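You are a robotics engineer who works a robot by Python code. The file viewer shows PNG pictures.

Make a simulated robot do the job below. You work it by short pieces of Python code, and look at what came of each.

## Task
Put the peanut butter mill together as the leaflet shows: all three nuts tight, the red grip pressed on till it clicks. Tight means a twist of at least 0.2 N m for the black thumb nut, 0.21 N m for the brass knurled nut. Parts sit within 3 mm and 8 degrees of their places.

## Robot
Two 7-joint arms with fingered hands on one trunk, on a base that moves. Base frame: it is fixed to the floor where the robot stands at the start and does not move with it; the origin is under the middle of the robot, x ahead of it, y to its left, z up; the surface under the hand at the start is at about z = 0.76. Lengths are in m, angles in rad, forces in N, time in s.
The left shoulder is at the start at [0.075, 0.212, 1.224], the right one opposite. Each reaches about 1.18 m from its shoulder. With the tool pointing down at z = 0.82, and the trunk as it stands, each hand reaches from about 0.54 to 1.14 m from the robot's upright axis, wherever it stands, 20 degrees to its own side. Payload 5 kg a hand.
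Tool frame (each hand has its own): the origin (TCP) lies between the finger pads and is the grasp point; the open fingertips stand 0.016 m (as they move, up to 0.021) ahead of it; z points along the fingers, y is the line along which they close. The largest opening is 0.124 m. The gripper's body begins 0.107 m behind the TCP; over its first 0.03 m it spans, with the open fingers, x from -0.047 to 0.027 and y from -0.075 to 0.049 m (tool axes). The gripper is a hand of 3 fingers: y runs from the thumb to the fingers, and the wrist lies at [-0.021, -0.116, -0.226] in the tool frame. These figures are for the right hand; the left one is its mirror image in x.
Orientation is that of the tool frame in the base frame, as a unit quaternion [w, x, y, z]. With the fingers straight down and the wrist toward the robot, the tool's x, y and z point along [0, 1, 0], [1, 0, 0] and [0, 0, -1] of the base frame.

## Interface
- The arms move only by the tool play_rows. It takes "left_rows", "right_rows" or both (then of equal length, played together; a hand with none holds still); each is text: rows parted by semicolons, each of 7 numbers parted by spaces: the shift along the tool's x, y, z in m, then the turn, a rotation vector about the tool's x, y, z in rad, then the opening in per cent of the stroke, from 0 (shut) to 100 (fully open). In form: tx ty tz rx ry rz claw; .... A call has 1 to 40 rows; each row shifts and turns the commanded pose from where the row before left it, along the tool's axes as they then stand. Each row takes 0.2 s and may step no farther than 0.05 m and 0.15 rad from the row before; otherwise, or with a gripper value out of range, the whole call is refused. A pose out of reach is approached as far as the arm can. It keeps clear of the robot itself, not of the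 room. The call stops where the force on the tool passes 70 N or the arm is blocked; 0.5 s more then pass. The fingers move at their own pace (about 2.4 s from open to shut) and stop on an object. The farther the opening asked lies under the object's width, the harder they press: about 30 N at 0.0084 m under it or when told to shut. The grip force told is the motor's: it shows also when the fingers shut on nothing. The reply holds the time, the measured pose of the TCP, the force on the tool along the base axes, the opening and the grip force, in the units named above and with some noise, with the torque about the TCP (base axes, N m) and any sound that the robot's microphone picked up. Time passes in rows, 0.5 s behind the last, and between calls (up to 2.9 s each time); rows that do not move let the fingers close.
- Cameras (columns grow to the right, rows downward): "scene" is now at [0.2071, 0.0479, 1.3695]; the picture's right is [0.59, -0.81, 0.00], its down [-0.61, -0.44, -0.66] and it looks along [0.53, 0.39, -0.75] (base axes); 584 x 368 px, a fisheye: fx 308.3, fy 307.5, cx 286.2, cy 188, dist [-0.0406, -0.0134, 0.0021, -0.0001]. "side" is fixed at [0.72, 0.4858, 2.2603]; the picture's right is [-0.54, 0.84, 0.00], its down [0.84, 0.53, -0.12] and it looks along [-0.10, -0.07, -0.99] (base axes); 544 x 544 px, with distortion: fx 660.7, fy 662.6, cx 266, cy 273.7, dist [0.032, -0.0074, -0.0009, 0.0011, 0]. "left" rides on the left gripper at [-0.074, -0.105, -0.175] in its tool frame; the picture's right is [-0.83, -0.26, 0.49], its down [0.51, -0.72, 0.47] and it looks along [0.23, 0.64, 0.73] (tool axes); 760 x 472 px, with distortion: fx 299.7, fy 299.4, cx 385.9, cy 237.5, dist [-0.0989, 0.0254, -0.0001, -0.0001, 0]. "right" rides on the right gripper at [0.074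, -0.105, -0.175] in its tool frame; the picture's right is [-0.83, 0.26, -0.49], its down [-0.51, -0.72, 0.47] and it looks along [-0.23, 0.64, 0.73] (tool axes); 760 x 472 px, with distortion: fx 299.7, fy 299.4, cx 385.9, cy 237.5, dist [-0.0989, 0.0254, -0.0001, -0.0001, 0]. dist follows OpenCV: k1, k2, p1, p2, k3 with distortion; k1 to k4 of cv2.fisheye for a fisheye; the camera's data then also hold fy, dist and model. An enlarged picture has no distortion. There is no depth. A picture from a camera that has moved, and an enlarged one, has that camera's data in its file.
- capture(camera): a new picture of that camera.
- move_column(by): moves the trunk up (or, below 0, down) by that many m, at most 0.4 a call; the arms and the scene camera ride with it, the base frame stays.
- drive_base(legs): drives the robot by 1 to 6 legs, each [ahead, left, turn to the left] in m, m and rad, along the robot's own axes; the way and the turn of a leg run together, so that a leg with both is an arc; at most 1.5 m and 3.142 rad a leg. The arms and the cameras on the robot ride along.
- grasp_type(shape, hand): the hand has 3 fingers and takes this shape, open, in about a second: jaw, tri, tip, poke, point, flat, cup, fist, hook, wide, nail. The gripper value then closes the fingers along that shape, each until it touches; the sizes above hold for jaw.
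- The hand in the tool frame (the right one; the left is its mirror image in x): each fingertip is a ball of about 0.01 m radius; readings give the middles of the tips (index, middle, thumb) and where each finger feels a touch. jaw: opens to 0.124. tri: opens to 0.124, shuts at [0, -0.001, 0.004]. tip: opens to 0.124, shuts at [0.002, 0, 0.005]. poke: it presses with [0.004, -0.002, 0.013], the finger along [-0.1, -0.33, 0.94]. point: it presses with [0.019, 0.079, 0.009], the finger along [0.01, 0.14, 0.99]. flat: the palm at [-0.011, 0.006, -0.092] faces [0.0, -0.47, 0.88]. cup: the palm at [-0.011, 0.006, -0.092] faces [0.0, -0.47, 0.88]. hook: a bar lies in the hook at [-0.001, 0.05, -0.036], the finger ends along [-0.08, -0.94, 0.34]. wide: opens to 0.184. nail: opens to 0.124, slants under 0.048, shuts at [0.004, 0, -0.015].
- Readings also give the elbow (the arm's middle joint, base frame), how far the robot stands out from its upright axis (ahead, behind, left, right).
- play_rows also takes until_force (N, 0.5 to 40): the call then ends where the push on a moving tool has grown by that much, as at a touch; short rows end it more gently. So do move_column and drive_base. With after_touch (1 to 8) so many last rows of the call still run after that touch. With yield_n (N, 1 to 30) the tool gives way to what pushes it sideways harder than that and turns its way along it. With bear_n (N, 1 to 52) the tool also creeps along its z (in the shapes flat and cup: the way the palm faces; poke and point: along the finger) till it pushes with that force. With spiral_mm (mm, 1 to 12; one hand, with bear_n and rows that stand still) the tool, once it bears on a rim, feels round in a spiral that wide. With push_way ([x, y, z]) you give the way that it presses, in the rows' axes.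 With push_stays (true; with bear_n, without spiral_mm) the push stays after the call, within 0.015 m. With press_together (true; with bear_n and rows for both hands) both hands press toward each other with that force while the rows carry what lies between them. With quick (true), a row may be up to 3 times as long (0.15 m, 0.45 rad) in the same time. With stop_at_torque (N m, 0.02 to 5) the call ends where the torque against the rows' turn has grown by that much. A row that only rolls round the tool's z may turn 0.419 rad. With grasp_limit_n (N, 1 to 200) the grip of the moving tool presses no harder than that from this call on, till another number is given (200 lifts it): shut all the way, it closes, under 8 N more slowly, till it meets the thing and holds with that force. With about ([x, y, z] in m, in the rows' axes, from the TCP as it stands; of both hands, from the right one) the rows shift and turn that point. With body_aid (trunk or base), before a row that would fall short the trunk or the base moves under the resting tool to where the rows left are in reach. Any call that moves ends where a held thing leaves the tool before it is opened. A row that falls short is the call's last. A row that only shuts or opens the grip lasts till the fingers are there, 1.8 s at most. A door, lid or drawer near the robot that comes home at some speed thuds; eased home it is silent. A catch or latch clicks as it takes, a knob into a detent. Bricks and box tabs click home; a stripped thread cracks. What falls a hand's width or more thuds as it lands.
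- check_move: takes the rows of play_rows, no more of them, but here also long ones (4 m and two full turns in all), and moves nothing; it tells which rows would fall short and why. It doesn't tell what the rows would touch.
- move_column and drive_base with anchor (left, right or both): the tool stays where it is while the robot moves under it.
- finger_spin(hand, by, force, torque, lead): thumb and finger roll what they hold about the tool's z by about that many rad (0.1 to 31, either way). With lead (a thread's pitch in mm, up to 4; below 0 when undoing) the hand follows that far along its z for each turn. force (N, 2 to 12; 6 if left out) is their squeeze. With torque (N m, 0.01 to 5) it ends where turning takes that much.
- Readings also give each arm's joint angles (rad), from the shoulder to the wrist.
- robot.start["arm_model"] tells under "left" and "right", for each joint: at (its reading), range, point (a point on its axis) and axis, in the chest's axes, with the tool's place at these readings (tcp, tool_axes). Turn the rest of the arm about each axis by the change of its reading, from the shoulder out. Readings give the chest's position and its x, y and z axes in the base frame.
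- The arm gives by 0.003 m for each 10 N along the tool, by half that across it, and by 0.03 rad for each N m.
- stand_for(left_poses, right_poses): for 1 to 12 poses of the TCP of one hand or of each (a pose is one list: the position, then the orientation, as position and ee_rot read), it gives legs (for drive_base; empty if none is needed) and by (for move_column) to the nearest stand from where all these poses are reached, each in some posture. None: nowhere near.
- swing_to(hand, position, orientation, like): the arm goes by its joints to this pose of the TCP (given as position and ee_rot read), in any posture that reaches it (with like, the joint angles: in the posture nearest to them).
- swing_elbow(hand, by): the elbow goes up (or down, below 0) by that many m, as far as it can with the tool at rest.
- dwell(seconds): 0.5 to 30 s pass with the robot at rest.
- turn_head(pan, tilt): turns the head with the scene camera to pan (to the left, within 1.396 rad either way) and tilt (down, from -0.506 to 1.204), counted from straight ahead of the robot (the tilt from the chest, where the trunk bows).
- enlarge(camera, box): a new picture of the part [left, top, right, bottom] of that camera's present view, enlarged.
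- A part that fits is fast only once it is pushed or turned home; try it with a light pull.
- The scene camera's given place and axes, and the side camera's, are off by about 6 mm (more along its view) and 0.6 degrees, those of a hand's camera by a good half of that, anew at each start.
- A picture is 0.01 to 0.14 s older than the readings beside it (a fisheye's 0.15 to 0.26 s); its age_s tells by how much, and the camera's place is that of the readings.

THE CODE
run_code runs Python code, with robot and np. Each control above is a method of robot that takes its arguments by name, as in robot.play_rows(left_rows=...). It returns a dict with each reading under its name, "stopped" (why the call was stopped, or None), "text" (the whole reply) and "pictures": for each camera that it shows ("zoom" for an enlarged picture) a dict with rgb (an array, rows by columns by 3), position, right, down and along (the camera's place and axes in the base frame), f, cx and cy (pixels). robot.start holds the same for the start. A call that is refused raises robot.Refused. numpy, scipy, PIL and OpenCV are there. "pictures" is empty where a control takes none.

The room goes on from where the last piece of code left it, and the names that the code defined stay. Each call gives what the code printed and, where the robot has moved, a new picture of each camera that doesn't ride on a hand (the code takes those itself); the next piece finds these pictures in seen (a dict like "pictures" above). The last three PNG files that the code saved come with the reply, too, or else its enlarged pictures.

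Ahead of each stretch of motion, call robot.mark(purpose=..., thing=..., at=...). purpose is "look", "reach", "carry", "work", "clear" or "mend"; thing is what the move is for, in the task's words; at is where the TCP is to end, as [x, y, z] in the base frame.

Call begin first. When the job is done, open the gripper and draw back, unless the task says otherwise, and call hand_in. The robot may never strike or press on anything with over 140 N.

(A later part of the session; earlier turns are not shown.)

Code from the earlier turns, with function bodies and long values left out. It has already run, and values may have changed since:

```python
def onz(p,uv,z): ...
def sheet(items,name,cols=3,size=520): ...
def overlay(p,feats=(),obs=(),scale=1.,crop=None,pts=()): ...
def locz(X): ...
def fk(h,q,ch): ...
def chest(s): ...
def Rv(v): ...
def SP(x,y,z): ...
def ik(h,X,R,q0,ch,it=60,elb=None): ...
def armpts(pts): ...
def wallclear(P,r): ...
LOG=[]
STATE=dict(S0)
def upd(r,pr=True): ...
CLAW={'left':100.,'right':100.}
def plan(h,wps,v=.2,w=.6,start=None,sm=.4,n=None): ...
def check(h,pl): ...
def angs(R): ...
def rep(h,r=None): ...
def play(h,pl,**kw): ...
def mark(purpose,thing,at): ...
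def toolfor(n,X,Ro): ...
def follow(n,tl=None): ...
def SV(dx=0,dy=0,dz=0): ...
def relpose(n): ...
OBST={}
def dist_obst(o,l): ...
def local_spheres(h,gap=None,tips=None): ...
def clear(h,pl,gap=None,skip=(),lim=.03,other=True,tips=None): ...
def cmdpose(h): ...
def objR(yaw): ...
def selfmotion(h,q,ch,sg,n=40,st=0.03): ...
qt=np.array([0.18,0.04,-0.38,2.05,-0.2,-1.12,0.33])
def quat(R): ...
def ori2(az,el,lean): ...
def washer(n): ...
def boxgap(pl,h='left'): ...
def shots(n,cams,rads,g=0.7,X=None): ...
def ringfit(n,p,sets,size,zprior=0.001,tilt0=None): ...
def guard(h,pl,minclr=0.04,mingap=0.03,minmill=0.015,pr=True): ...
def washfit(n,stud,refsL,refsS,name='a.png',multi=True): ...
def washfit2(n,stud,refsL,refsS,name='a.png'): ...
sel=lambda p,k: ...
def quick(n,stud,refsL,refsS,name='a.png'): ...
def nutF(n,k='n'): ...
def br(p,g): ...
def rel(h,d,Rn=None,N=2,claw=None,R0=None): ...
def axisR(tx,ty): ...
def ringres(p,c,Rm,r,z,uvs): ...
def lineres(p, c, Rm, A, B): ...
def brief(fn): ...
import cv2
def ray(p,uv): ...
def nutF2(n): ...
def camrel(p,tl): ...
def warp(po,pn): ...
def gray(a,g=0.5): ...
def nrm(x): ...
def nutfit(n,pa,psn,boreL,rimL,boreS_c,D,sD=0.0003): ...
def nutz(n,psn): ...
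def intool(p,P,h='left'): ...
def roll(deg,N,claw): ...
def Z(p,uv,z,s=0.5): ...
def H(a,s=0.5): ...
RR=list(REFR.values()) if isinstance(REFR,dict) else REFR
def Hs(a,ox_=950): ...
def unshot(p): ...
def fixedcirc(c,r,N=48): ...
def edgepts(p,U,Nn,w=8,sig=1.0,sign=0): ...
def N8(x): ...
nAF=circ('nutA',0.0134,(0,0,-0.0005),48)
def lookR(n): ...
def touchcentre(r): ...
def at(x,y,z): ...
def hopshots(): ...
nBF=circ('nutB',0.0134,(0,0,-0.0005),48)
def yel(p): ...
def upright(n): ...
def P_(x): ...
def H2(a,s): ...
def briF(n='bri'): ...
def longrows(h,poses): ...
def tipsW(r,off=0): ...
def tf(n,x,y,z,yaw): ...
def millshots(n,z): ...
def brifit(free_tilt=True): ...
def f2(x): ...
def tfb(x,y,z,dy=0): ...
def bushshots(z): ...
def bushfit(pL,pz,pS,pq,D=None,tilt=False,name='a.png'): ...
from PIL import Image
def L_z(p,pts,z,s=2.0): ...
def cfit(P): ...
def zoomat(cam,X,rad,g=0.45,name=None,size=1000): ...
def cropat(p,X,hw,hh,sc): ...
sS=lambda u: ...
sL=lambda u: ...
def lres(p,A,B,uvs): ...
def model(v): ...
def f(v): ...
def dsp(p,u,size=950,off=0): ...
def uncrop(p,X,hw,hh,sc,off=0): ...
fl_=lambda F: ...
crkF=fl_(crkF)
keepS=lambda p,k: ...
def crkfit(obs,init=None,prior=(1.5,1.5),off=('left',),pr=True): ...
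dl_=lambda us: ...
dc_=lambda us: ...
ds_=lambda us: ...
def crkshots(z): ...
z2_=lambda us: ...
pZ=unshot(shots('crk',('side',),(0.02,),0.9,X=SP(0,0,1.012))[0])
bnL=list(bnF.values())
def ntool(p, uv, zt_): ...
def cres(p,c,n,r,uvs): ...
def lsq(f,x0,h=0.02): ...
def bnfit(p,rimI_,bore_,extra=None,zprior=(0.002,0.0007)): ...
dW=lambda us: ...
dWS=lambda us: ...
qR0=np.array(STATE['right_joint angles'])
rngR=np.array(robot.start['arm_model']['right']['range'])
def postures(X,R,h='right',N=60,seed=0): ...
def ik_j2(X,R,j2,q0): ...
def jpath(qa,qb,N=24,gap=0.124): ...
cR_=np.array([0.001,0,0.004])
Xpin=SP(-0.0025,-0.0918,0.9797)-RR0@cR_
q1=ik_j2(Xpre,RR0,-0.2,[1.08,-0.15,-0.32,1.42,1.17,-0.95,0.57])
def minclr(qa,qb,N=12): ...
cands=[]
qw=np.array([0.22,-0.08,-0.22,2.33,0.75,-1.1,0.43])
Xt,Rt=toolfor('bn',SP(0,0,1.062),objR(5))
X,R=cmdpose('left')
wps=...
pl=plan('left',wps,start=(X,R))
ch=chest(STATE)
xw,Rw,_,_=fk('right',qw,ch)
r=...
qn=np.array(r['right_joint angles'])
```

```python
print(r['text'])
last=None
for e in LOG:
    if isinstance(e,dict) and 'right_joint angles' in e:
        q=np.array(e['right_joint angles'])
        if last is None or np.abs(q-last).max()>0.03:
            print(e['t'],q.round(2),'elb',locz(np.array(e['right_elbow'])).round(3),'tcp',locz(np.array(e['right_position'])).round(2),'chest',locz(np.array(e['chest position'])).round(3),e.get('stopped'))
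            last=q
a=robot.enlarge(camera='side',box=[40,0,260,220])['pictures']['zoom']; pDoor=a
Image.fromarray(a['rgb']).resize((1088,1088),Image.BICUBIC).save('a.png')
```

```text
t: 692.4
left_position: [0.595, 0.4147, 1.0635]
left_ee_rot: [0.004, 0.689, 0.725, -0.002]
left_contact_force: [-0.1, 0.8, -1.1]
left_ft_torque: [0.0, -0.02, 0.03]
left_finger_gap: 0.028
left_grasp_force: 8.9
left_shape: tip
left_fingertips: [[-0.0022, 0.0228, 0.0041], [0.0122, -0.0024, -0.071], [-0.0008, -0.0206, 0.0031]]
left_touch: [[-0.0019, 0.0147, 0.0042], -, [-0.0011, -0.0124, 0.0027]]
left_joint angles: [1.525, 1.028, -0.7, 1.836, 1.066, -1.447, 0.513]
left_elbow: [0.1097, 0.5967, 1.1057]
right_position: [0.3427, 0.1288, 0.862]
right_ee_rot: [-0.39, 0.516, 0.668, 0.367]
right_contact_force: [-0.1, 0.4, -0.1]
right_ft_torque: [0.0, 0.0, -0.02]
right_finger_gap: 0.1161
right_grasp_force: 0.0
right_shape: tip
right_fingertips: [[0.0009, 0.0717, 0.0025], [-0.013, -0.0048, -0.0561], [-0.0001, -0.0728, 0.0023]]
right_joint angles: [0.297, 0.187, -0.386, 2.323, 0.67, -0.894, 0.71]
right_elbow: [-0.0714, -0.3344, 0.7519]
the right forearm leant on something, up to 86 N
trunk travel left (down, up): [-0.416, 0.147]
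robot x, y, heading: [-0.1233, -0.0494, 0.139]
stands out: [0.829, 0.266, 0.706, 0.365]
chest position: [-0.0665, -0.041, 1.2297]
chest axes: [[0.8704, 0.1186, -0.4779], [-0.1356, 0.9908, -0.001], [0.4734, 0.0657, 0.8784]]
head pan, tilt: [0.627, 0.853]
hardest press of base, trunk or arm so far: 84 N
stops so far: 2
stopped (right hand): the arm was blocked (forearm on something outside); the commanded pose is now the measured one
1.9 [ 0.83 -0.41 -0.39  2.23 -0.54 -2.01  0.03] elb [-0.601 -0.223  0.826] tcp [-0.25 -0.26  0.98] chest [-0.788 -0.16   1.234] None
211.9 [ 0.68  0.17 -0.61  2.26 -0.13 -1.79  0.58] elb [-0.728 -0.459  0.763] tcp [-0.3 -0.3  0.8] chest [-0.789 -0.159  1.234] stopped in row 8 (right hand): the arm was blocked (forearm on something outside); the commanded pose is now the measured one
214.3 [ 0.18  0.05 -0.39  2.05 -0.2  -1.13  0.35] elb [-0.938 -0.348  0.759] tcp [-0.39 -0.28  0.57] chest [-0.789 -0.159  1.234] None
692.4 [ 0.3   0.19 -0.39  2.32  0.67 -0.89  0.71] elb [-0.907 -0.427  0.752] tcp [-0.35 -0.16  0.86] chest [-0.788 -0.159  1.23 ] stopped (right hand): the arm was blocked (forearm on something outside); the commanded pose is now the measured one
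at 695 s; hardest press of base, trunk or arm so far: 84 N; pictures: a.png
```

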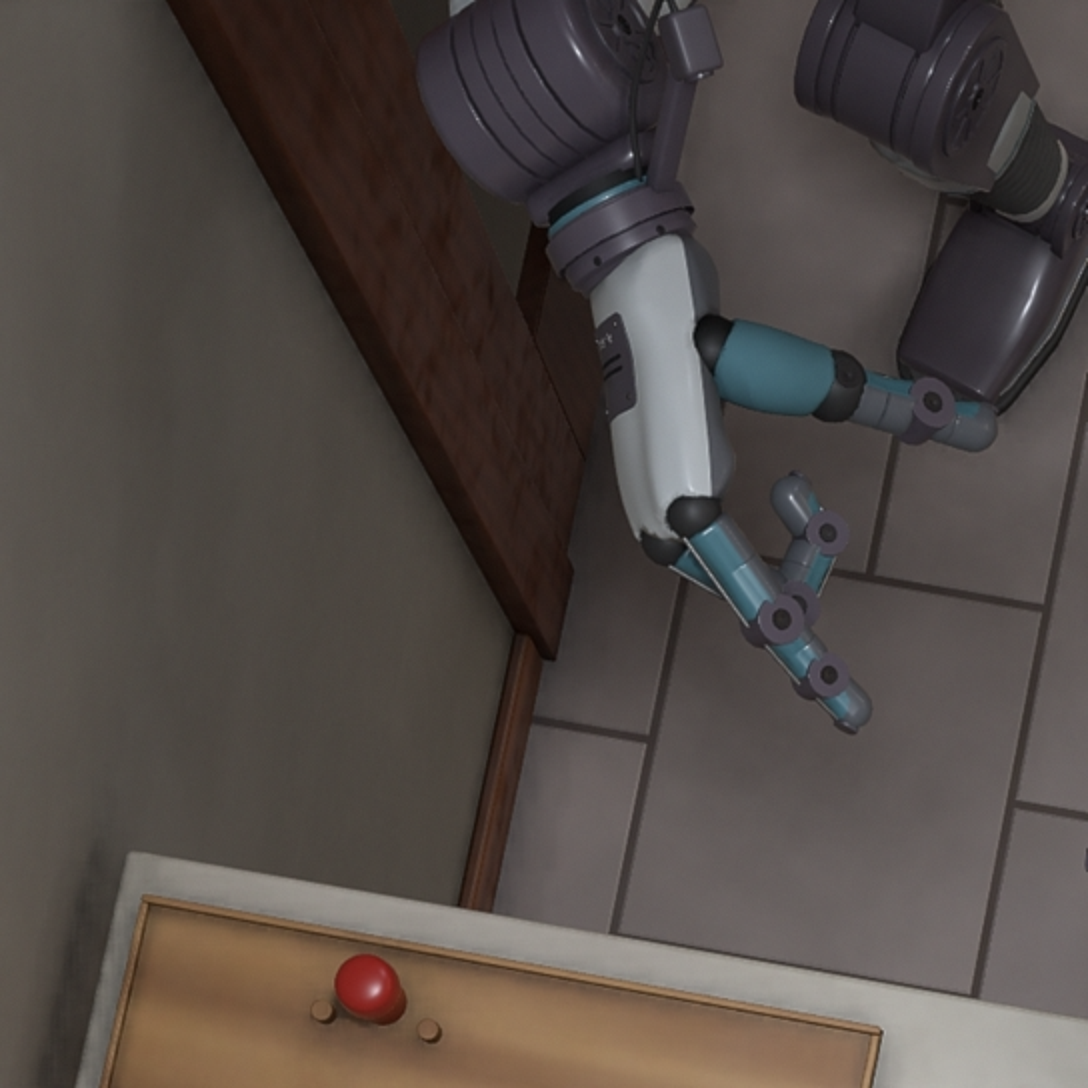

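```python
mark('look','right wall beside the arm',np.array(STATE['right_position']))
r=robot.turn_head(pan=-1.39,tilt=0.95); upd(r,False); print(r['text'][-600:])
pHd=robot.capture(camera='scene')['pictures']['scene']
Image.fromarray(pHd['rgb']).resize((1752,1104),Image.BICUBIC).save('a.png')
```

```text
rce: 0.0
right_shape: tip
right_fingertips: [[0.0009, 0.0717, 0.0025], [-0.013, -0.0048, -0.0561], [-0.0001, -0.0728, 0.0023]]
right_joint angles: [0.297, 0.187, -0.387, 2.323, 0.668, -0.894, 0.71]
right_elbow: [-0.0714, -0.3344, 0.7519]
trunk travel left (down, up): [-0.416, 0.147]
robot x, y, heading: [-0.1234, -0.0494, 0.139]
stands out: [0.829, 0.265, 0.704, 0.366]
chest position: [-0.0652, -0.0432, 1.2298]
chest axes: [[0.8701, 0.1185, -0.4784], [-0.1349, 0.9909, 0.0], [0.474, 0.0645, 0.8782]]
head pan, tilt: [-1.389, 0.949]
hardest press of base, trunk or arm so far: 84 N
stops so far: 2
at 697 s; hardest press of base, trunk or arm so far: 84 N; pictures: scene, side, a.png
```

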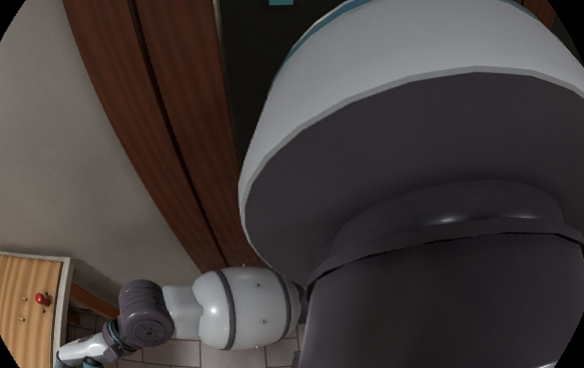

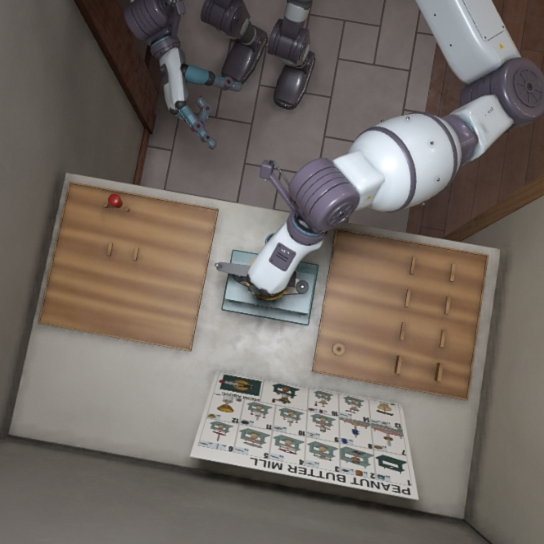

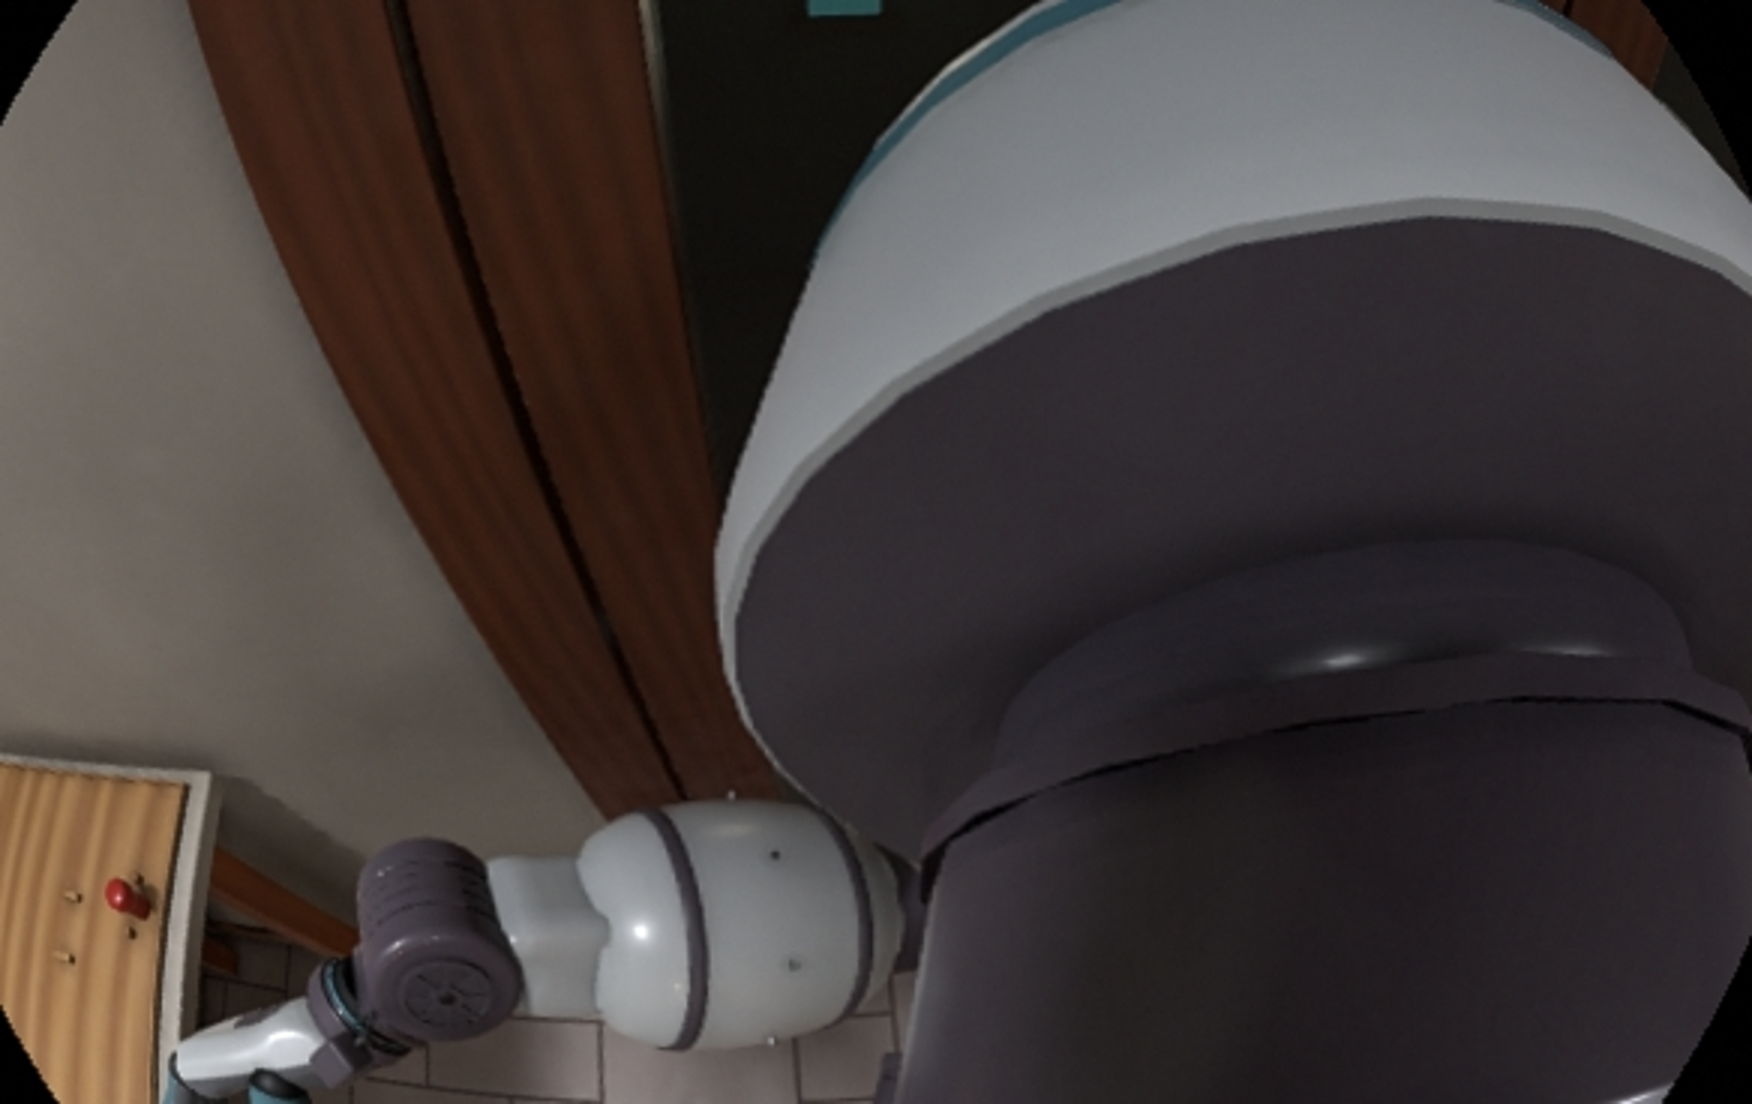

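```python
pD=dict(pDoor)
for k in pZ:
    if k not in pD: print(k, pZ[k] if k!='rgb' else '')
pD['cam']='side'; pD['shot']='none_door'
for k in pZ:
    if k not in pD: pD[k]=pZ[k]
for nm_,u,z in (('frame foot outer',(556,659),0),('frame foot inner',(572,565),0),('leaf foot',(585,460),0),('leaf foot 2',(603,350),0),('skirting foot',(541,665),0),('skirting foot 2',(494,905),0),('table corner',(129,854),0.76)):
    print(nm_,locz(onz(pD,np.array(u)/2-0.25,z)).round(3))
pH=dict(pHd); pH['cam']='scene'; pH['shot']='none_head'
print({k:v for k,v in pHd.items() if k!='rgb'})
C=np.array(pHd['position'])
def fray(p,u):
    K=np.array([[p['f'],0,p['cx']],[0,p['fy'],p['cy']],[0,0,1]]); n=cv2.fisheye.undistortPoints(np.array([[u]],float),K,np.array(p['dist'],float)).ravel()
    return n[0]*np.array(p['right'])+n[1]*np.array(p['down'])+np.array(p['along'])
Cl=locz(C); print('cam',Cl)
for nm_,us in (('frame outer edge',[(190,5),(370,450),(605,815)]),('frame inner edge',[(400,5),(530,430),(680,795)]),('pane edge',[(640,5),(700,400)])):
    for u in us:
        d=locz(C+fray(pHd,np.array(u)/3-0.33))-Cl
        print(nm_,[ (Cl+d*(y-Cl[1])/d[1]).round(3) for y in (-0.49,)])
```

```text
cam side
_R [[-0.5389  0.8363 -0.1016]
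 [ 0.8424  0.5349 -0.065 ]
 [-0.     -0.1206 -0.9927]]
shot n133284765
occ [[ 0.6292  0.3688  1.0067  0.012 ]
 [ 0.631   0.3694  1.0112  0.0128]
 [ 0.6327  0.3701  1.0158  0.0135]
 ...
 [ 0.2514 -0.0588  0.7987  0.06  ]
 [ 0.5302  0.2704  1.1831  0.018 ]
 [ 0.2429  0.0398  0.7548  0.018 ]]
frame foot outer [-0.533 -0.513  0.   ]
frame foot inner [-0.603 -0.515  0.   ]
leaf foot [-0.681 -0.521  0.   ]
leaf foot 2 [-0.764 -0.525  0.   ]
skirting foot [-0.527 -0.522  0.   ]
skirting foot 2 [-0.35  -0.521  0.   ]
table corner [-0.178 -0.513  0.76 ]
{'position': array([ 0.0413, -0.1035,  1.3583]), 'right': array([-0.9502, -0.3117,  0.0001]), 'down': array([-0.2536,  0.7728, -0.5818]), 'along': array([ 0.1813, -0.5528, -0.8133]), 'f': 308.3, 'cx': 286.2, 'cy': 188.0, 'fy': 307.5, 'dist': array([-0.0406, -0.0134,  0.0021, -0.0001]), 'model': 'fisheye', 'age_s': 0.236}
cam [-0.7134 -0.2583  1.3583]
frame outer edge [array([-0.548, -0.49 ,  1.321])]
frame outer edge [array([-0.546, -0.49 ,  1.131])]
frame outer edge [array([-0.551, -0.49 ,  0.747])]
frame inner edge [array([-0.614, -0.49 ,  1.297])]
frame inner edge [array([-0.614, -0.49 ,  1.131])]
frame inner edge [array([-0.612, -0.49 ,  0.781])]
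pane edge [array([-0.678, -0.49 ,  1.283])]
pane edge [array([-0.678, -0.49 ,  1.138])]
at 697 s; hardest press of base, trunk or arm so far: 84 N; pictures: none, as the robot has not moved
```

```python
print('qt',np.round(qt,3))
ch=chest(STATE); print(type(ch),ch)
qLn=np.array(STATE['left_joint angles']); qRn=np.array(STATE['right_joint angles'])
print(locz(fk('left',qLn,ch)[2]).round(3)); print(locz(fk('right',qRn,ch)[2]).round(3))
print('base',locz(np.r_[STATE['robot x, y, heading'][:2],0]), np.degrees(STATE['robot x, y, heading'][2])-np.degrees(np.arctan2(SV(1,0,0)[1],SV(1,0,0)[0])))
for u in [(1545,5),(1575,10),(1650,80),(810,15),(880,15)]:
    d=locz(C+fray(pHd,np.array(u)/3-0.33))-Cl; print(u,(Cl+d*(-0.518-Cl[1])/d[1]).round(3))
```

```text
qt [ 0.18  0.04 -0.38  2.05 -0.2  -1.12  0.33]
<class 'tuple'> (array([[ 0.8701, -0.1349,  0.474 ],
       [ 0.1185,  0.9909,  0.0645],
       [-0.4784,  0.    ,  0.8782]]), array([-0.0652, -0.0432,  1.2298]))
[[-0.737 -0.042  1.22 ]
 [-0.715  0.038  1.22 ]
 [-0.622  0.14   1.182]
 [-0.376  0.358  1.105]
 [-0.269  0.276  1.16 ]
 [-0.103  0.061  1.288]
 [-0.072  0.049  1.244]]
[[-0.805 -0.289  1.22 ]
 [-0.827 -0.37   1.22 ]
 [-0.861 -0.388  1.082]
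 [-0.907 -0.427  0.751]
 [-0.767 -0.402  0.786]
 [-0.508 -0.349  0.928]
 [-0.466 -0.317  0.912]]
base [-0.8438 -0.1441  0.    ] -15.072609516343013
(1545, 5) [-0.984 -0.518  1.314]
(1575, 10) [-1.002 -0.518  1.318]
(1650, 80) [-1.066 -0.518  1.303]
(810, 15) [-0.721 -0.518  1.266]
(880, 15) [-0.741 -0.518  1.265]
at 697 s; hardest press of base, trunk or arm so far: 84 N; pictures: none, as the robot has not moved
```

```python
XL,RL_=cmdpose('left')
def shifted(ch,dx,dy,dth=0):
    b=np.r_[STATE['robot x, y, heading'][:2],0]; Rz_=Rv(np.array([0,0,np.radians(dth)]))
    return (Rz_@ch[0], b+Rz_@(ch[1]-b)+SV(dx,dy,0))
for dx,dy,dth in ((0,0.05,0),(0,0.07,0),(0,0.1,0),(-0.04,0.07,0),(-0.04,0.1,0),(0,0.07,-8),(-0.04,0.09,-8)):
    q=qLn.copy()
    for s in np.linspace(0,1,9)[1:]:
        c2=shifted(ch,dx*s,dy*s,dth*s); q,e,m_,pts=ik('left',XL,RL_,q,c2,it=10)
    print((dx,dy,dth),'L q',q.round(2),'elb',locz(pts[3]).round(2),'clr',wallclear(*armpts(pts)).round(3),' R now clr',wallclear(*armpts(fk('right',qRn,c2)[2])).round(3))
    for sg in (1,-1):
        sm_=selfmotion('left',q,c2,sg,n=10,st=0.03); qq,pp=sm_[-1]
        print('      ',qq.round(2),locz(pp[3]).round(2),wallclear(*armpts(pp)).round(3))
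```

```text
(0, 0.05, 0) L q [ 1.56  0.94 -0.74  1.84  1.01 -1.49  0.57] elb [-0.35  0.38  1.1 ] clr [0.08 0.52 0.31]  R now clr [0.773 0.081 0.304]
       [ 1.45  0.84 -0.54  1.84  0.92 -1.6   0.49] [-0.35  0.35  1.05] [0.109 0.52  0.267]
       [ 1.71  1.02 -0.95  1.84  1.09 -1.39  0.63] [-0.35  0.4   1.14] [0.062 0.52  0.351]
(0, 0.07, 0) L q [ 1.58  0.91 -0.75  1.83  0.99 -1.51  0.59] elb [-0.34  0.38  1.1 ] clr [0.072 0.52  0.303]  R now clr [0.753 0.101 0.304]
       [ 1.46  0.81 -0.55  1.83  0.9  -1.62  0.51] [-0.34  0.35  1.05] [0.103 0.52  0.26 ]
       [ 1.72  0.98 -0.96  1.83  1.07 -1.41  0.65] [-0.34  0.4   1.14] [0.052 0.52  0.345]
(0, 0.1, 0) L q [ 1.6   0.86 -0.77  1.82  0.96 -1.53  0.62] elb [-0.33  0.39  1.09] clr [0.062 0.52  0.294]  R now clr [0.724 0.131 0.304]
       [ 1.48  0.76 -0.58  1.82  0.86 -1.64  0.54] [-0.33  0.36  1.05] [0.095 0.52  0.251]
       [ 1.74  0.93 -0.98  1.82  1.04 -1.43  0.69] [-0.33  0.41  1.14] [0.04  0.52  0.338]
(-0.04, 0.07, 0) L q [ 1.61  0.86 -0.76  1.71  0.98 -1.48  0.52] elb [-0.37  0.36  1.1 ] clr [0.097 0.52  0.317]  R now clr [0.763 0.101 0.34 ]
       [ 1.5   0.76 -0.57  1.71  0.88 -1.59  0.44] [-0.36  0.33  1.05] [0.127 0.52  0.277]
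       [ 1.75  0.93 -0.97  1.71  1.07 -1.38  0.58] [-0.37  0.38  1.14] [0.078 0.52  0.356]
(-0.04, 0.1, 0) L q [ 1.63  0.81 -0.78  1.7   0.95 -1.5   0.55] elb [-0.35  0.37  1.1 ] clr [0.085 0.52  0.309]  R now clr [0.734 0.131 0.34 ]
       [ 1.52  0.72 -0.59  1.7   0.84 -1.6   0.47] [-0.35  0.34  1.05] [0.117 0.52  0.269]
       [ 1.76  0.88 -0.99  1.7   1.04 -1.4   0.62] [-0.36  0.39  1.14] [0.064 0.52  0.35 ]
(0, 0.07, -8) L q [ 1.48  1.13 -0.67  1.91  1.05 -1.46  0.64] elb [-0.34  0.4   1.12] clr [0.057 0.52  0.322]  R now clr [0.804 0.105 0.333]
       [ 1.35  1.03 -0.47  1.91  0.98 -1.56  0.57] [-0.33  0.37  1.07] [0.08  0.52  0.279]
       [ 1.64  1.19 -0.89  1.91  1.11 -1.37  0.68] [-0.34  0.41  1.16] [0.043 0.52  0.358]
(-0.04, 0.09, -8) L q [ 1.53  1.04 -0.7   1.79  1.01 -1.47  0.58] elb [-0.35  0.38  1.11] clr [0.074 0.52  0.321]  R now clr [0.796 0.125 0.37 ]
       [ 1.41  0.94 -0.5   1.79  0.92 -1.57  0.51] [-0.35  0.35  1.06] [0.1  0.52 0.28]
       [ 1.68  1.11 -0.92  1.79  1.08 -1.38  0.64] [-0.36  0.4   1.15] [0.059 0.52  0.358]
at 700 s; hardest press of base, trunk or arm so far: 84 N; pictures: scene, side
```

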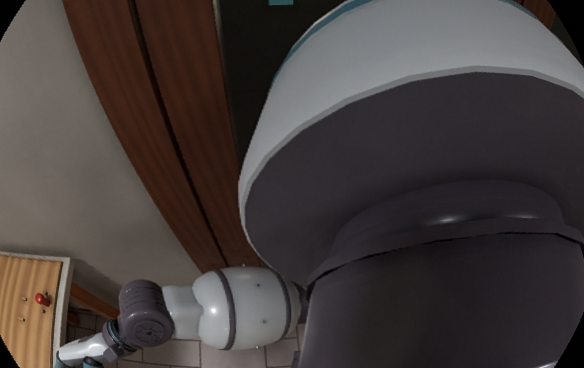

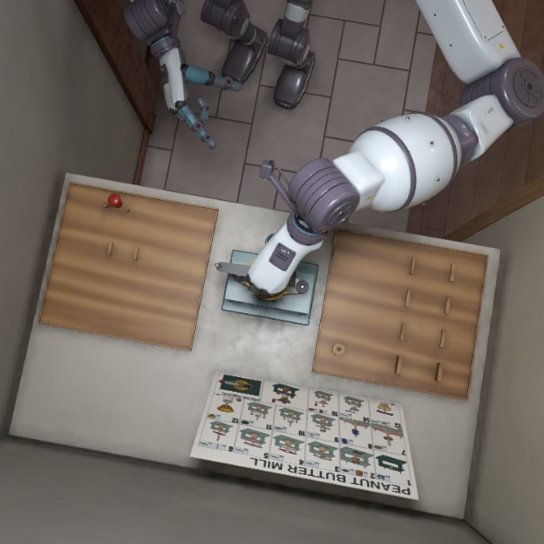

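```python
mark('mend','room for the right arm at the wall',XL)
r=robot.turn_head(pan=0.627,tilt=0.853); upd(r,False)
r=robot.swing_elbow(hand='left',by=-0.045); upd(r,False); rep('left',r)
if wallclear(*armpts(fk('left',np.array(r['left_joint angles']),chest(STATE))[2]))[0]>0.115:
    r=robot.drive_base(legs=[[-0.0208,0.0772,0]],anchor='left'); upd(r,False); rep('left',r); rep('right',r)
    print(r['robot x, y, heading'],locz(np.array(r['chest position'])),r['stopped'])
```

```text
left t 703.6 at [-0.0027 -0.0007  1.0632] ang [-20.14   0.45   0.03] F [-0.5 -0.2 -0.1] T [0.04 0.01 0.01] gap 0.0239 grip 8.9
   tips [[-0.0015, 0.022, 0.0047], [0.0122, -0.0024, -0.071], [-0.0001, -0.021, 0.0029]] q [1.41, 0.939, -0.518, 1.836, 0.991, -1.541, 0.454] elb [-0.37  0.33  1.07] clr [0.125 0.519 0.292]
   ! left_touch: [[-0.0022, 0.0153, 0.0049], -, [0.0011, -0.0124, 0.0037]]
   ! hardest press of base, trunk or arm so far: 84 N
   ! stops so far: 2
left t 706.1 at [-0.0011 -0.0037  1.0644] ang [-20.35   0.4    0.07] F [-0.8  0.2 -1. ] T [-0.05  0.02  0.01] gap 0.0213 grip 9.0
   tips [[-0.0016, 0.0228, 0.0048], [0.0122, -0.0024, -0.071], [-0.0005, -0.0196, 0.0042]] q [1.48, 0.805, -0.593, 1.831, 0.897, -1.606, 0.534] elb [-0.33  0.36  1.06] clr [0.096 0.517 0.264]
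   ! left_touch: [[-0.0014, 0.0161, 0.0046], -, [-0.0002, -0.0113, 0.0037]]
   ! hardest press of base, trunk or arm so far: 84 N
   ! stops so far: 2
right t 706.1 at [-0.3447 -0.0849  0.8641] ang [-11.73 -64.85   5.14] F [-0.4  0.1  0.1] T [ 0.03 -0.02  0.02] gap 0.1161 grip 0.0
   tips [[0.0009, 0.0717, 0.0025], [-0.013, -0.0048, -0.0561], [-0.0001, -0.0728, 0.0023]] q [0.295, 0.187, -0.387, 2.32, 0.67, -0.89, 0.709] elb [-0.91 -0.35  0.75] clr [0.744 0.111 0.303]
   ! left_touch: [[-0.0014, 0.0161, 0.0046], -, [-0.0002, -0.0113, 0.0037]]
   ! hardest press of base, trunk or arm so far: 84 N
   ! stops so far: 2
[-0.1502, 0.0237, 0.132] [-0.7863 -0.0817  1.2325] None
at 706 s; hardest press of base, trunk or arm so far: 84 N; pictures: scene, side
```

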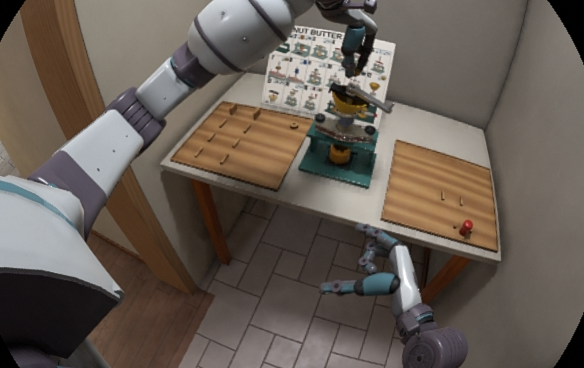

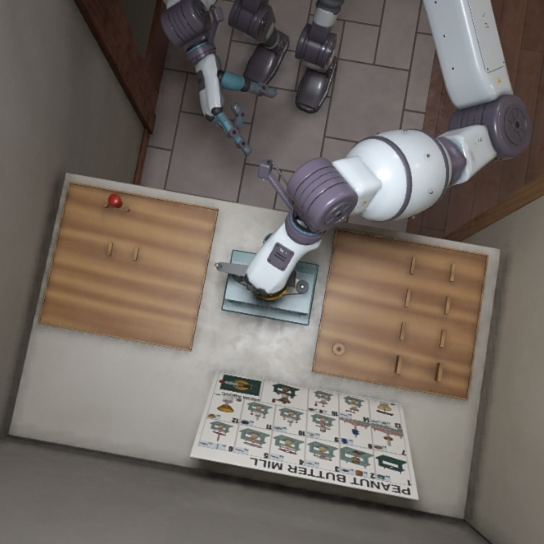

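```python
follow('bn'); relpose('bn')
pW=unshot(shots('crk',('scene',),(0.11,),0.6,X=SP(0,-0.03,0.97))[0])
pNL=unshot(shots('bn',('left',),(0.06,),0.6,X=SP(0,-0.02,1.03))[0])
sheet([overlay(pW,RR+nAF+nBF+crkF+bnL[:2]),overlay(pNL,RR+nBF+crkF+bnL[:2])],'a.png',2,950)
ch=chest(STATE)
XR,RRc=cmdpose('right')
for lean in (-85,-70,-55):
    RR0=ori2(-1.5,0,lean); Xpin=SP(-0.0025,-0.0918,0.9797)-RR0@cR_; Xpre=Xpin-RR0[:,2]*0.06
    wps=[(SP(-0.24,-0.13,0.95),None,{'v':0.15,'claw':80}),(SP(-0.08,-0.175,1.0),RR0,{'v':0.15,'claw':60}),(Xpre,RR0,{'v':0.12,'claw':50})]
    pl=plan('right',wps,start=(XR,RRc)); print(lean); guard('right',pl); clear('right',pl); check('right',pl)
```

```text
bn at [-0.     -0.0048  1.0623] yaw 4.53 top leans (x,y) deg [ 0.25 -0.02]
Traceback (most recent call last):
  File "code403", line 4, in <module>
    sheet([overlay(pW,RR+nAF+nBF+crkF+bnL[:2]),overlay(pNL,RR+nBF+crkF+bnL[:2])],'a.png',2,950)
                      ~~^~~~
TypeError: can only concatenate list (not "function") to list
at 710 s; hardest press of base, trunk or arm so far: 84 N; pictures: 5139_zoom.png, 5143_zoom.png
```

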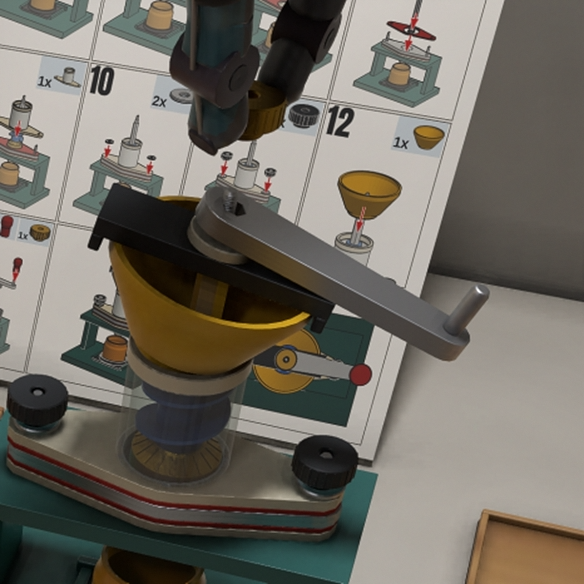

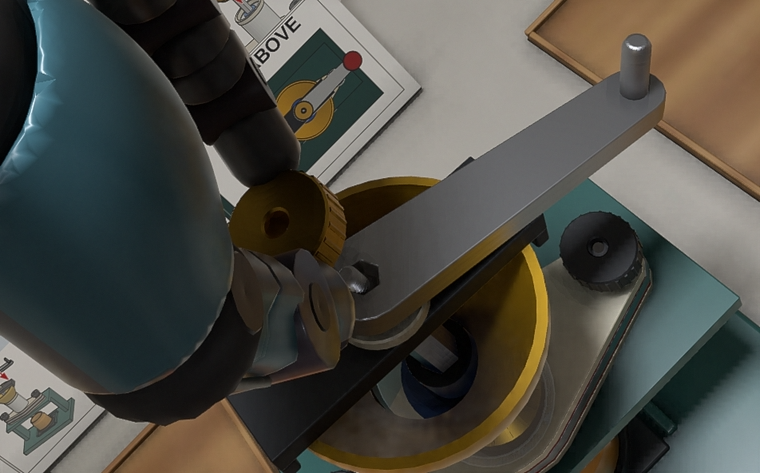

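```python
sheet([overlay(pW,fl_([RR,nAF,nBF,crkF,bnL[:2]])),overlay(pNL,fl_([RR,nBF,crkF,bnL[:2]]))],'a.png',2,950)
ch=chest(STATE)
XR,RRc=cmdpose('right')
for lean in (-85,-70,-55):
    RR0=ori2(-1.5,0,lean); Xpin=SP(-0.0025,-0.0918,0.9797)-RR0@cR_; Xpre=Xpin-RR0[:,2]*0.06
    wps=[(SP(-0.24,-0.13,0.95),None,{'v':0.15,'claw':80}),(SP(-0.08,-0.175,1.0),RR0,{'v':0.15,'claw':60}),(Xpre,RR0,{'v':0.12,'claw':50})]
    pl=plan('right',wps,start=(XR,RRc)); print(lean); guard('right',pl); clear('right',pl); check('right',pl)
    q=np.array(STATE['right_joint angles']); E=[]
    for a in pl[1]:
        q,e,m_,pts=ik('right',a[0],a[1],q,ch,it=10); E.append(locz(pts[3]))
    print(np.array(E)[::2].round(2).tolist())
```

```text
-85
guard: rows 16 clr [0.746 0.05  0.105] armgap 0.105 mill 0.209(row 16) margin 0.19(j4) err 0.0000 q [ 1.07  0.01 -0.23  1.42  1.35 -1.02  0.48]
clear: 
sim rows 16 q [ 1.07  0.01 -0.23  1.42  1.35 -1.02  0.48] minmargin [1.46 0.41 2.18 0.19 1.51 0.93 2.18] elb [-0.55 -0.36  0.84] clr [0.746 0.05  0.105]
every row is in reach
right fingertips at the last pose, as now bent (base frame): [[0.719, 0.297, 0.984], [0.67, 0.213, 0.977], [0.586, 0.244, 0.984]]
[[-0.9, -0.35, 0.75], [-0.84, -0.36, 0.75], [-0.78, -0.37, 0.75], [-0.72, -0.38, 0.76], [-0.67, -0.39, 0.78], [-0.62, -0.39, 0.8], [-0.58, -0.38, 0.82], [-0.55, -0.37, 0.84]]
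-70
guard: rows 16 clr [0.746 0.038 0.144] armgap 0.092 mill 0.229(row 16) margin 0.19(j4) err 0.0000 q [ 1.15  0.05 -0.3   1.5   1.13 -1.11  0.6 ]
Traceback (most recent call last):
  File "code404", line 7, in <module>
    pl=plan('right',wps,start=(XR,RRc)); print(lean); guard('right',pl); clear('right',pl); check('right',pl)
                                                      ~~~~~^^^^^^^^^^^^
  File "code233", line 12, in guard
    assert cl.min()>minclr and min(gp)>mingap and mg.min()>0.0 and min(ml)>minmill, 'unsafe path'
           ^^^^^^^^^^^^^^^^^^^^^^^^^^^^^^^^^^^^^^^^^^^^^^^^^^^^^^^^^^^^^^^^^^^^^^^
AssertionError: unsafe path
at 713 s; hardest press of base, trunk or arm so far: 84 N; pictures: scene, side, a.png
```

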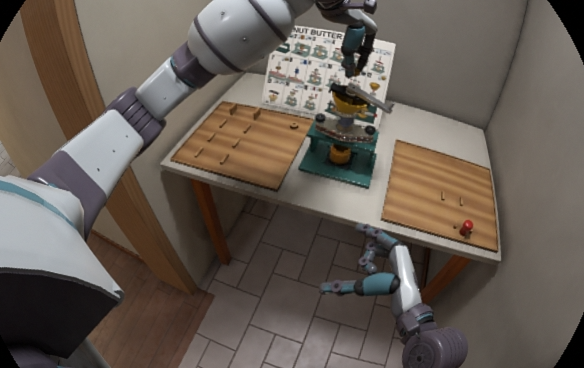

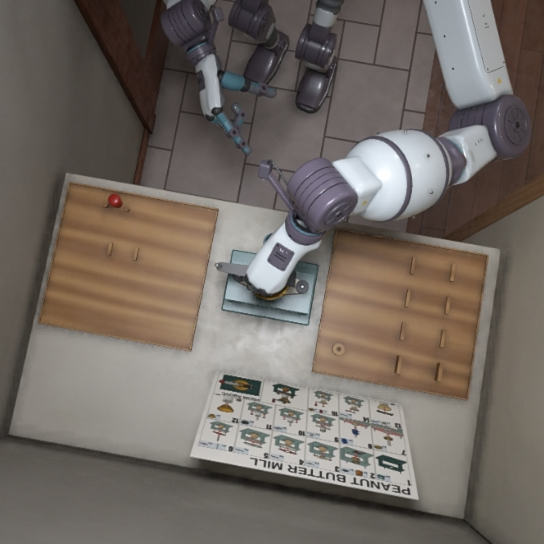

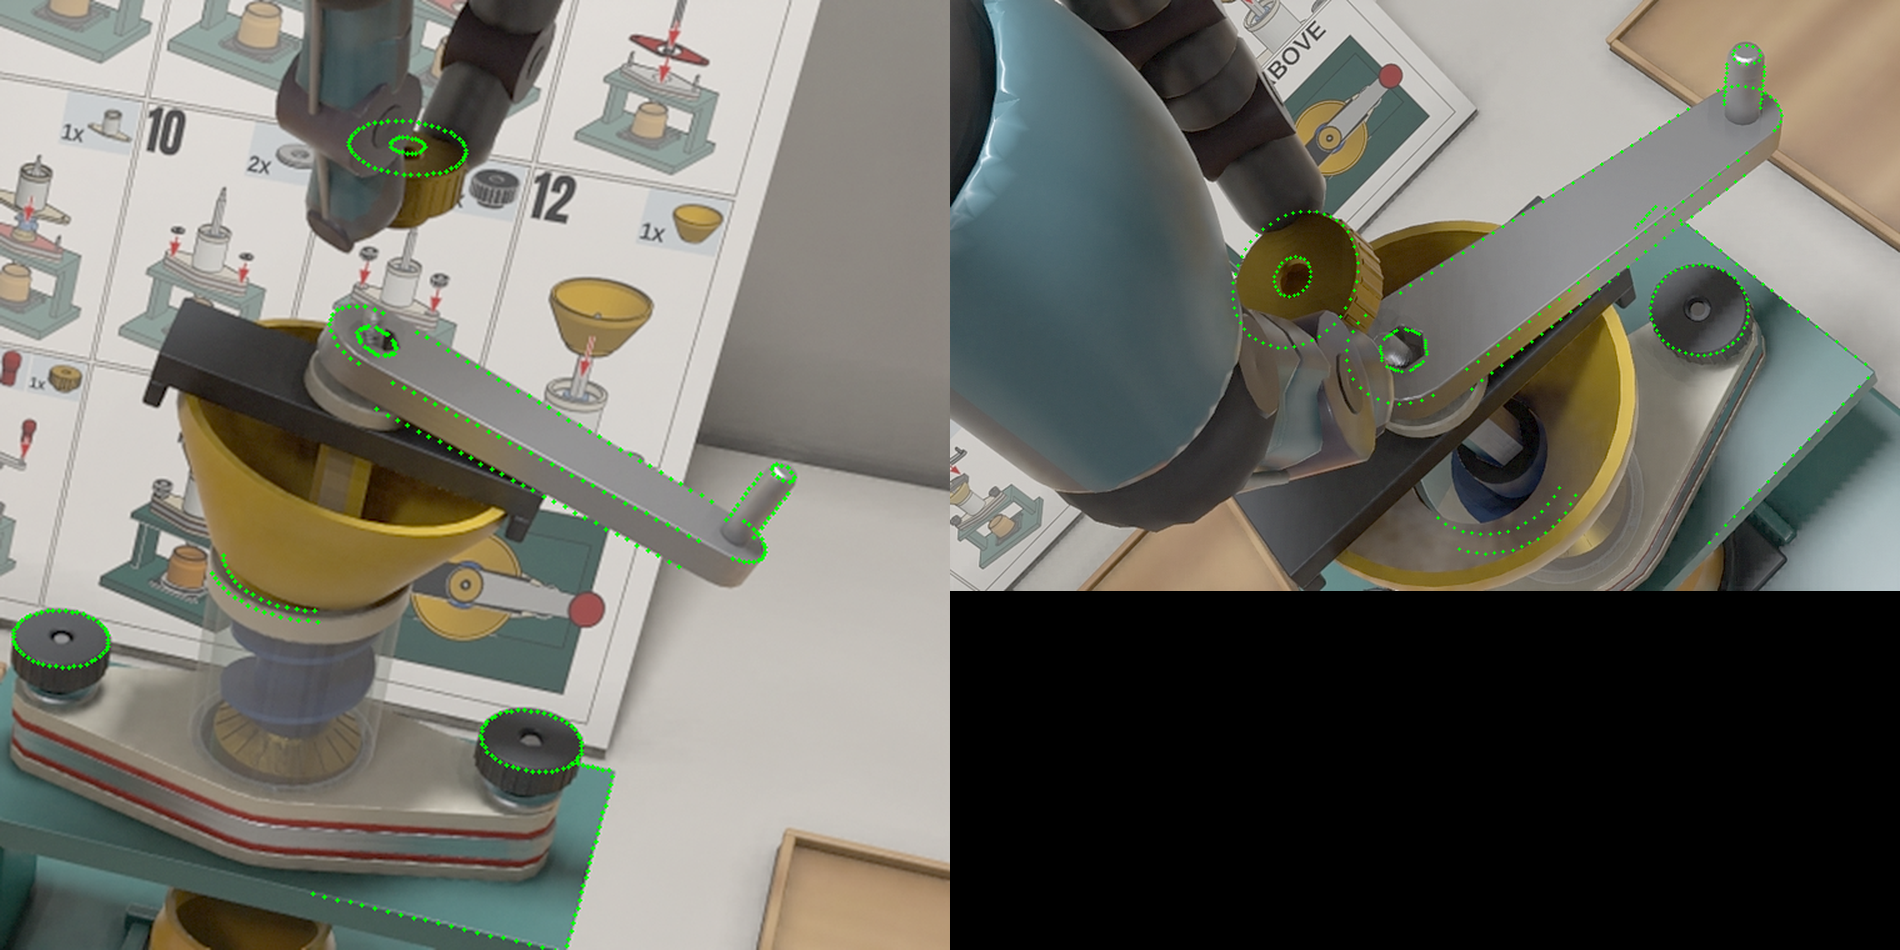

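```python
qRn=np.array(STATE['right_joint angles'])
def simR(pl,q=None):
    q=qRn.copy() if q is None else q.copy(); cl=[];mg=[];E=[];ob={}
    for X_,R_,c_ in pl[1]:
        q,e,m_,pts=ik('right',X_,R_,q,ch,it=8); cl.append(wallclear(*armpts(pts))); E.append(locz(pts[3])); mg.append(np.minimum(q-rngR[:,0],rngR[:,1]-q).min())
        L=local_spheres('right',c_*0.00124,None); l=locz(X_+L[:,:3]@R_.T)
        for k in ('crkOn','briOn','hopOn','deck','nutBon','table','red'):
            ob[k]=min(ob.get(k,9),(dist_obst(OBST[k],l)-L[:,3]).min())
    return np.array(cl).min(0),min(mg),q,np.array(E),ob
print(angs(RRc))
out=[]
for lean in (-85,-75):
  RR0=ori2(-1.5,0,lean); Xpin=SP(-0.0025,-0.0918,0.9797)-RR0@cR_; Xpre=Xpin-RR0[:,2]*0.05
  for yawmid in (0,-20,-35):
    for lm in (-70,-90,-105):
        Rmid=Rv(np.array([0,0,np.radians(yawmid)]))@ori2(0,0,lm)
        wps=[(SP(-0.17,-0.135,0.975),Rmid,{'v':0.15,'claw':60}),(SP(-0.05,-0.145,0.985),Rv(np.array([0,0,np.radians(yawmid*0.4)]))@RR0,{'v':0.15,'claw':50}),(Xpre,RR0,{'v':0.1,'claw':50})]
        pl=plan('right',wps,start=(XR,RRc)); cl,mg,q,E,ob=simR(pl)
        print(lean,yawmid,lm,cl.round(3),round(mg,2),q.round(2),E[:,1].min().round(3),{k:round(float(v),3) for k,v in ob.items() if v<0.04})
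```

```text
[-11.7368 -64.8467   5.1341]
-85 0 -70 [0.746 0.049 0.104] 0.2 [ 1.07  0.   -0.24  1.42  1.34 -1.    0.49] -0.409 {'crkOn': 0.018}
-85 0 -90 [0.747 0.056 0.105] 0.2 [ 1.08  0.06 -0.31  1.42  1.4  -0.95  0.5 ] -0.392 {'crkOn': 0.018}
-85 0 -105 [0.747 0.043 0.106] 0.21 [ 1.1   0.1  -0.37  1.42  1.45 -0.89  0.51] -0.412 {'crkOn': 0.018}
-85 -20 -70 [0.744 0.078 0.103] 0.2 [ 1.07 -0.01 -0.22  1.42  1.32 -1.02  0.48] -0.352 {'crkOn': 0.021}
-85 -20 -90 [0.745 0.066 0.105] 0.2 [ 1.08  0.04 -0.28  1.42  1.38 -0.97  0.5 ] -0.375 {'crkOn': 0.021}
-85 -20 -105 [0.746 0.053 0.106] 0.2 [ 1.09  0.08 -0.34  1.42  1.43 -0.92  0.51] -0.396 {'crkOn': 0.021}
-85 -35 -70 [0.705 0.078 0.103] 0.19 [ 1.07 -0.01 -0.22  1.42  1.32 -1.02  0.48] -0.352 {'crkOn': 0.023}
-85 -35 -90 [0.71  0.067 0.105] 0.2 [ 1.08  0.03 -0.28  1.42  1.37 -0.97  0.5 ] -0.372 {'crkOn': 0.023}
-85 -35 -105 [0.706 0.06  0.105] 0.2 [ 1.09  0.06 -0.31  1.42  1.4  -0.94  0.5 ] -0.384 {'crkOn': 0.023}
-75 0 -70 [0.746 0.049 0.131] 0.2 [ 1.12  0.04 -0.3   1.47  1.2  -1.05  0.57] -0.409 {'crkOn': 0.018}
-75 0 -90 [0.747 0.044 0.133] 0.2 [ 1.14  0.1  -0.37  1.47  1.25 -0.99  0.6 ] -0.414 {'crkOn': 0.018}
-75 0 -105 [0.748 0.02  0.111] 0.21 [ 1.16  0.15 -0.44  1.47  1.3  -0.94  0.62] -0.438 {'crkOn': 0.018}
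-75 -20 -70 [0.744 0.073 0.129] 0.2 [ 1.11  0.01 -0.25  1.47  1.17 -1.09  0.56] -0.366 {'crkOn': 0.02}
-75 -20 -90 [0.745 0.059 0.131] 0.2 [ 1.13  0.06 -0.32  1.47  1.21 -1.04  0.58] -0.389 {'crkOn': 0.02}
-75 -20 -105 [0.746 0.046 0.134] 0.2 [ 1.14  0.11 -0.38  1.47  1.26 -0.98  0.6 ] -0.411 {'crkOn': 0.02}
-75 -35 -70 [0.705 0.08  0.128] 0.19 [ 1.1  -0.02 -0.22  1.47  1.14 -1.12  0.54] -0.354 {'crkOn': 0.022}
-75 -35 -90 [0.71  0.069 0.13 ] 0.2 [ 1.11  0.02 -0.27  1.47  1.18 -1.08  0.56] -0.372 {'crkOn': 0.022}
-75 -35 -105 [0.705 0.063 0.131] 0.2 [ 1.12  0.04 -0.3   1.47  1.2  -1.05  0.57] -0.382 {'crkOn': 0.022}
at 713 s; hardest press of base, trunk or arm so far: 84 N; pictures: none, as the robot has not moved
```

```python
RR0=ori2(-1.5,0,-80); Xpin=SP(-0.0025,-0.0918,0.9797)-RR0@cR_; Xpre=Xpin-RR0[:,2]*0.05
Rz_=lambda d:Rv(np.array([0,0,np.radians(d)]))
wps=[(SP(-0.17,-0.135,0.975),Rz_(-28)@ori2(0,0,-66),{'v':0.1,'claw':60}),(SP(-0.05,-0.145,0.988),Rz_(-11)@RR0,{'v':0.1,'claw':50}),(Xpre,RR0,{'v':0.08,'claw':50})]
plR=plan('right',wps,start=(XR,RRc)); cl,mg,q,E,ob=simR(plR); print(len(plR[1]),cl,mg,q,ob); guard('right',plR); clear('right',plR)
mark('reach','crank',Xpin)
def part(pl,i,j): return ((pl[0] if i==0 else pl[1][i-1][:2]),pl[1][i:j])
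r=play('right',part(plR,0,6)); print('predicted elbow',E[5])
if abs(locz(np.array(r['right_elbow']))[1]-E[5][1])<0.02 and not r['stopped']:
    r=play('right',part(plR,6,12)); print('predicted elbow',E[11])
```

```text
22 [0.7253 0.0806 0.1179] 0.19290604916646759 [ 1.0825 -0.0253 -0.2073  1.4494  1.2208 -1.0784  0.5122] {'crkOn': np.float64(0.021893679440870995), 'briOn': np.float64(0.08289797368676474), 'hopOn': np.float64(0.09134481278312347), 'deck': np.float64(0.12046451343376889), 'nutBon': np.float64(0.0936710998834071), 'table': np.float64(0.1264226366334666), 'red': np.float64(0.12864726566997237)}
guard: rows 22 clr [0.725 0.081 0.118] armgap 0.094 mill 0.207(row 22) margin 0.19(j4) err 0.0000 q [ 1.08 -0.03 -0.21  1.45  1.22 -1.08  0.51]
clear: crkOn 21.9 mm (row 20)
right t 717.2 at [-0.2655 -0.1086  0.9152] ang [-19.05 -65.58   2.6 ] F [0.1 0.3 0.7] T [0.02 0.   0.  ] gap 0.0724 grip 0.0
   tips [[0.0004, 0.046, 0.0056], [-0.0126, -0.0043, -0.0566], [0.0011, -0.048, 0.0033]] q [0.522, 0.227, -0.449, 2.286, 0.49, -0.946, 1.073] elb [-0.81 -0.39  0.75] clr [0.734 0.067 0.282]
   ! left_touch: [[-0.0017, 0.0154, 0.0043], -, [0.0001, -0.0124, 0.0037]]
   ! right joints allow a turn about the tool's z of: [1.222, -5.585]
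   ! hardest press of base, trunk or arm so far: 84 N
   ! stops so far: 2
predicted elbow [-0.8189 -0.3044  0.7434]
at 717 s; hardest press of base, trunk or arm so far: 84 N; pictures: scene, side
```

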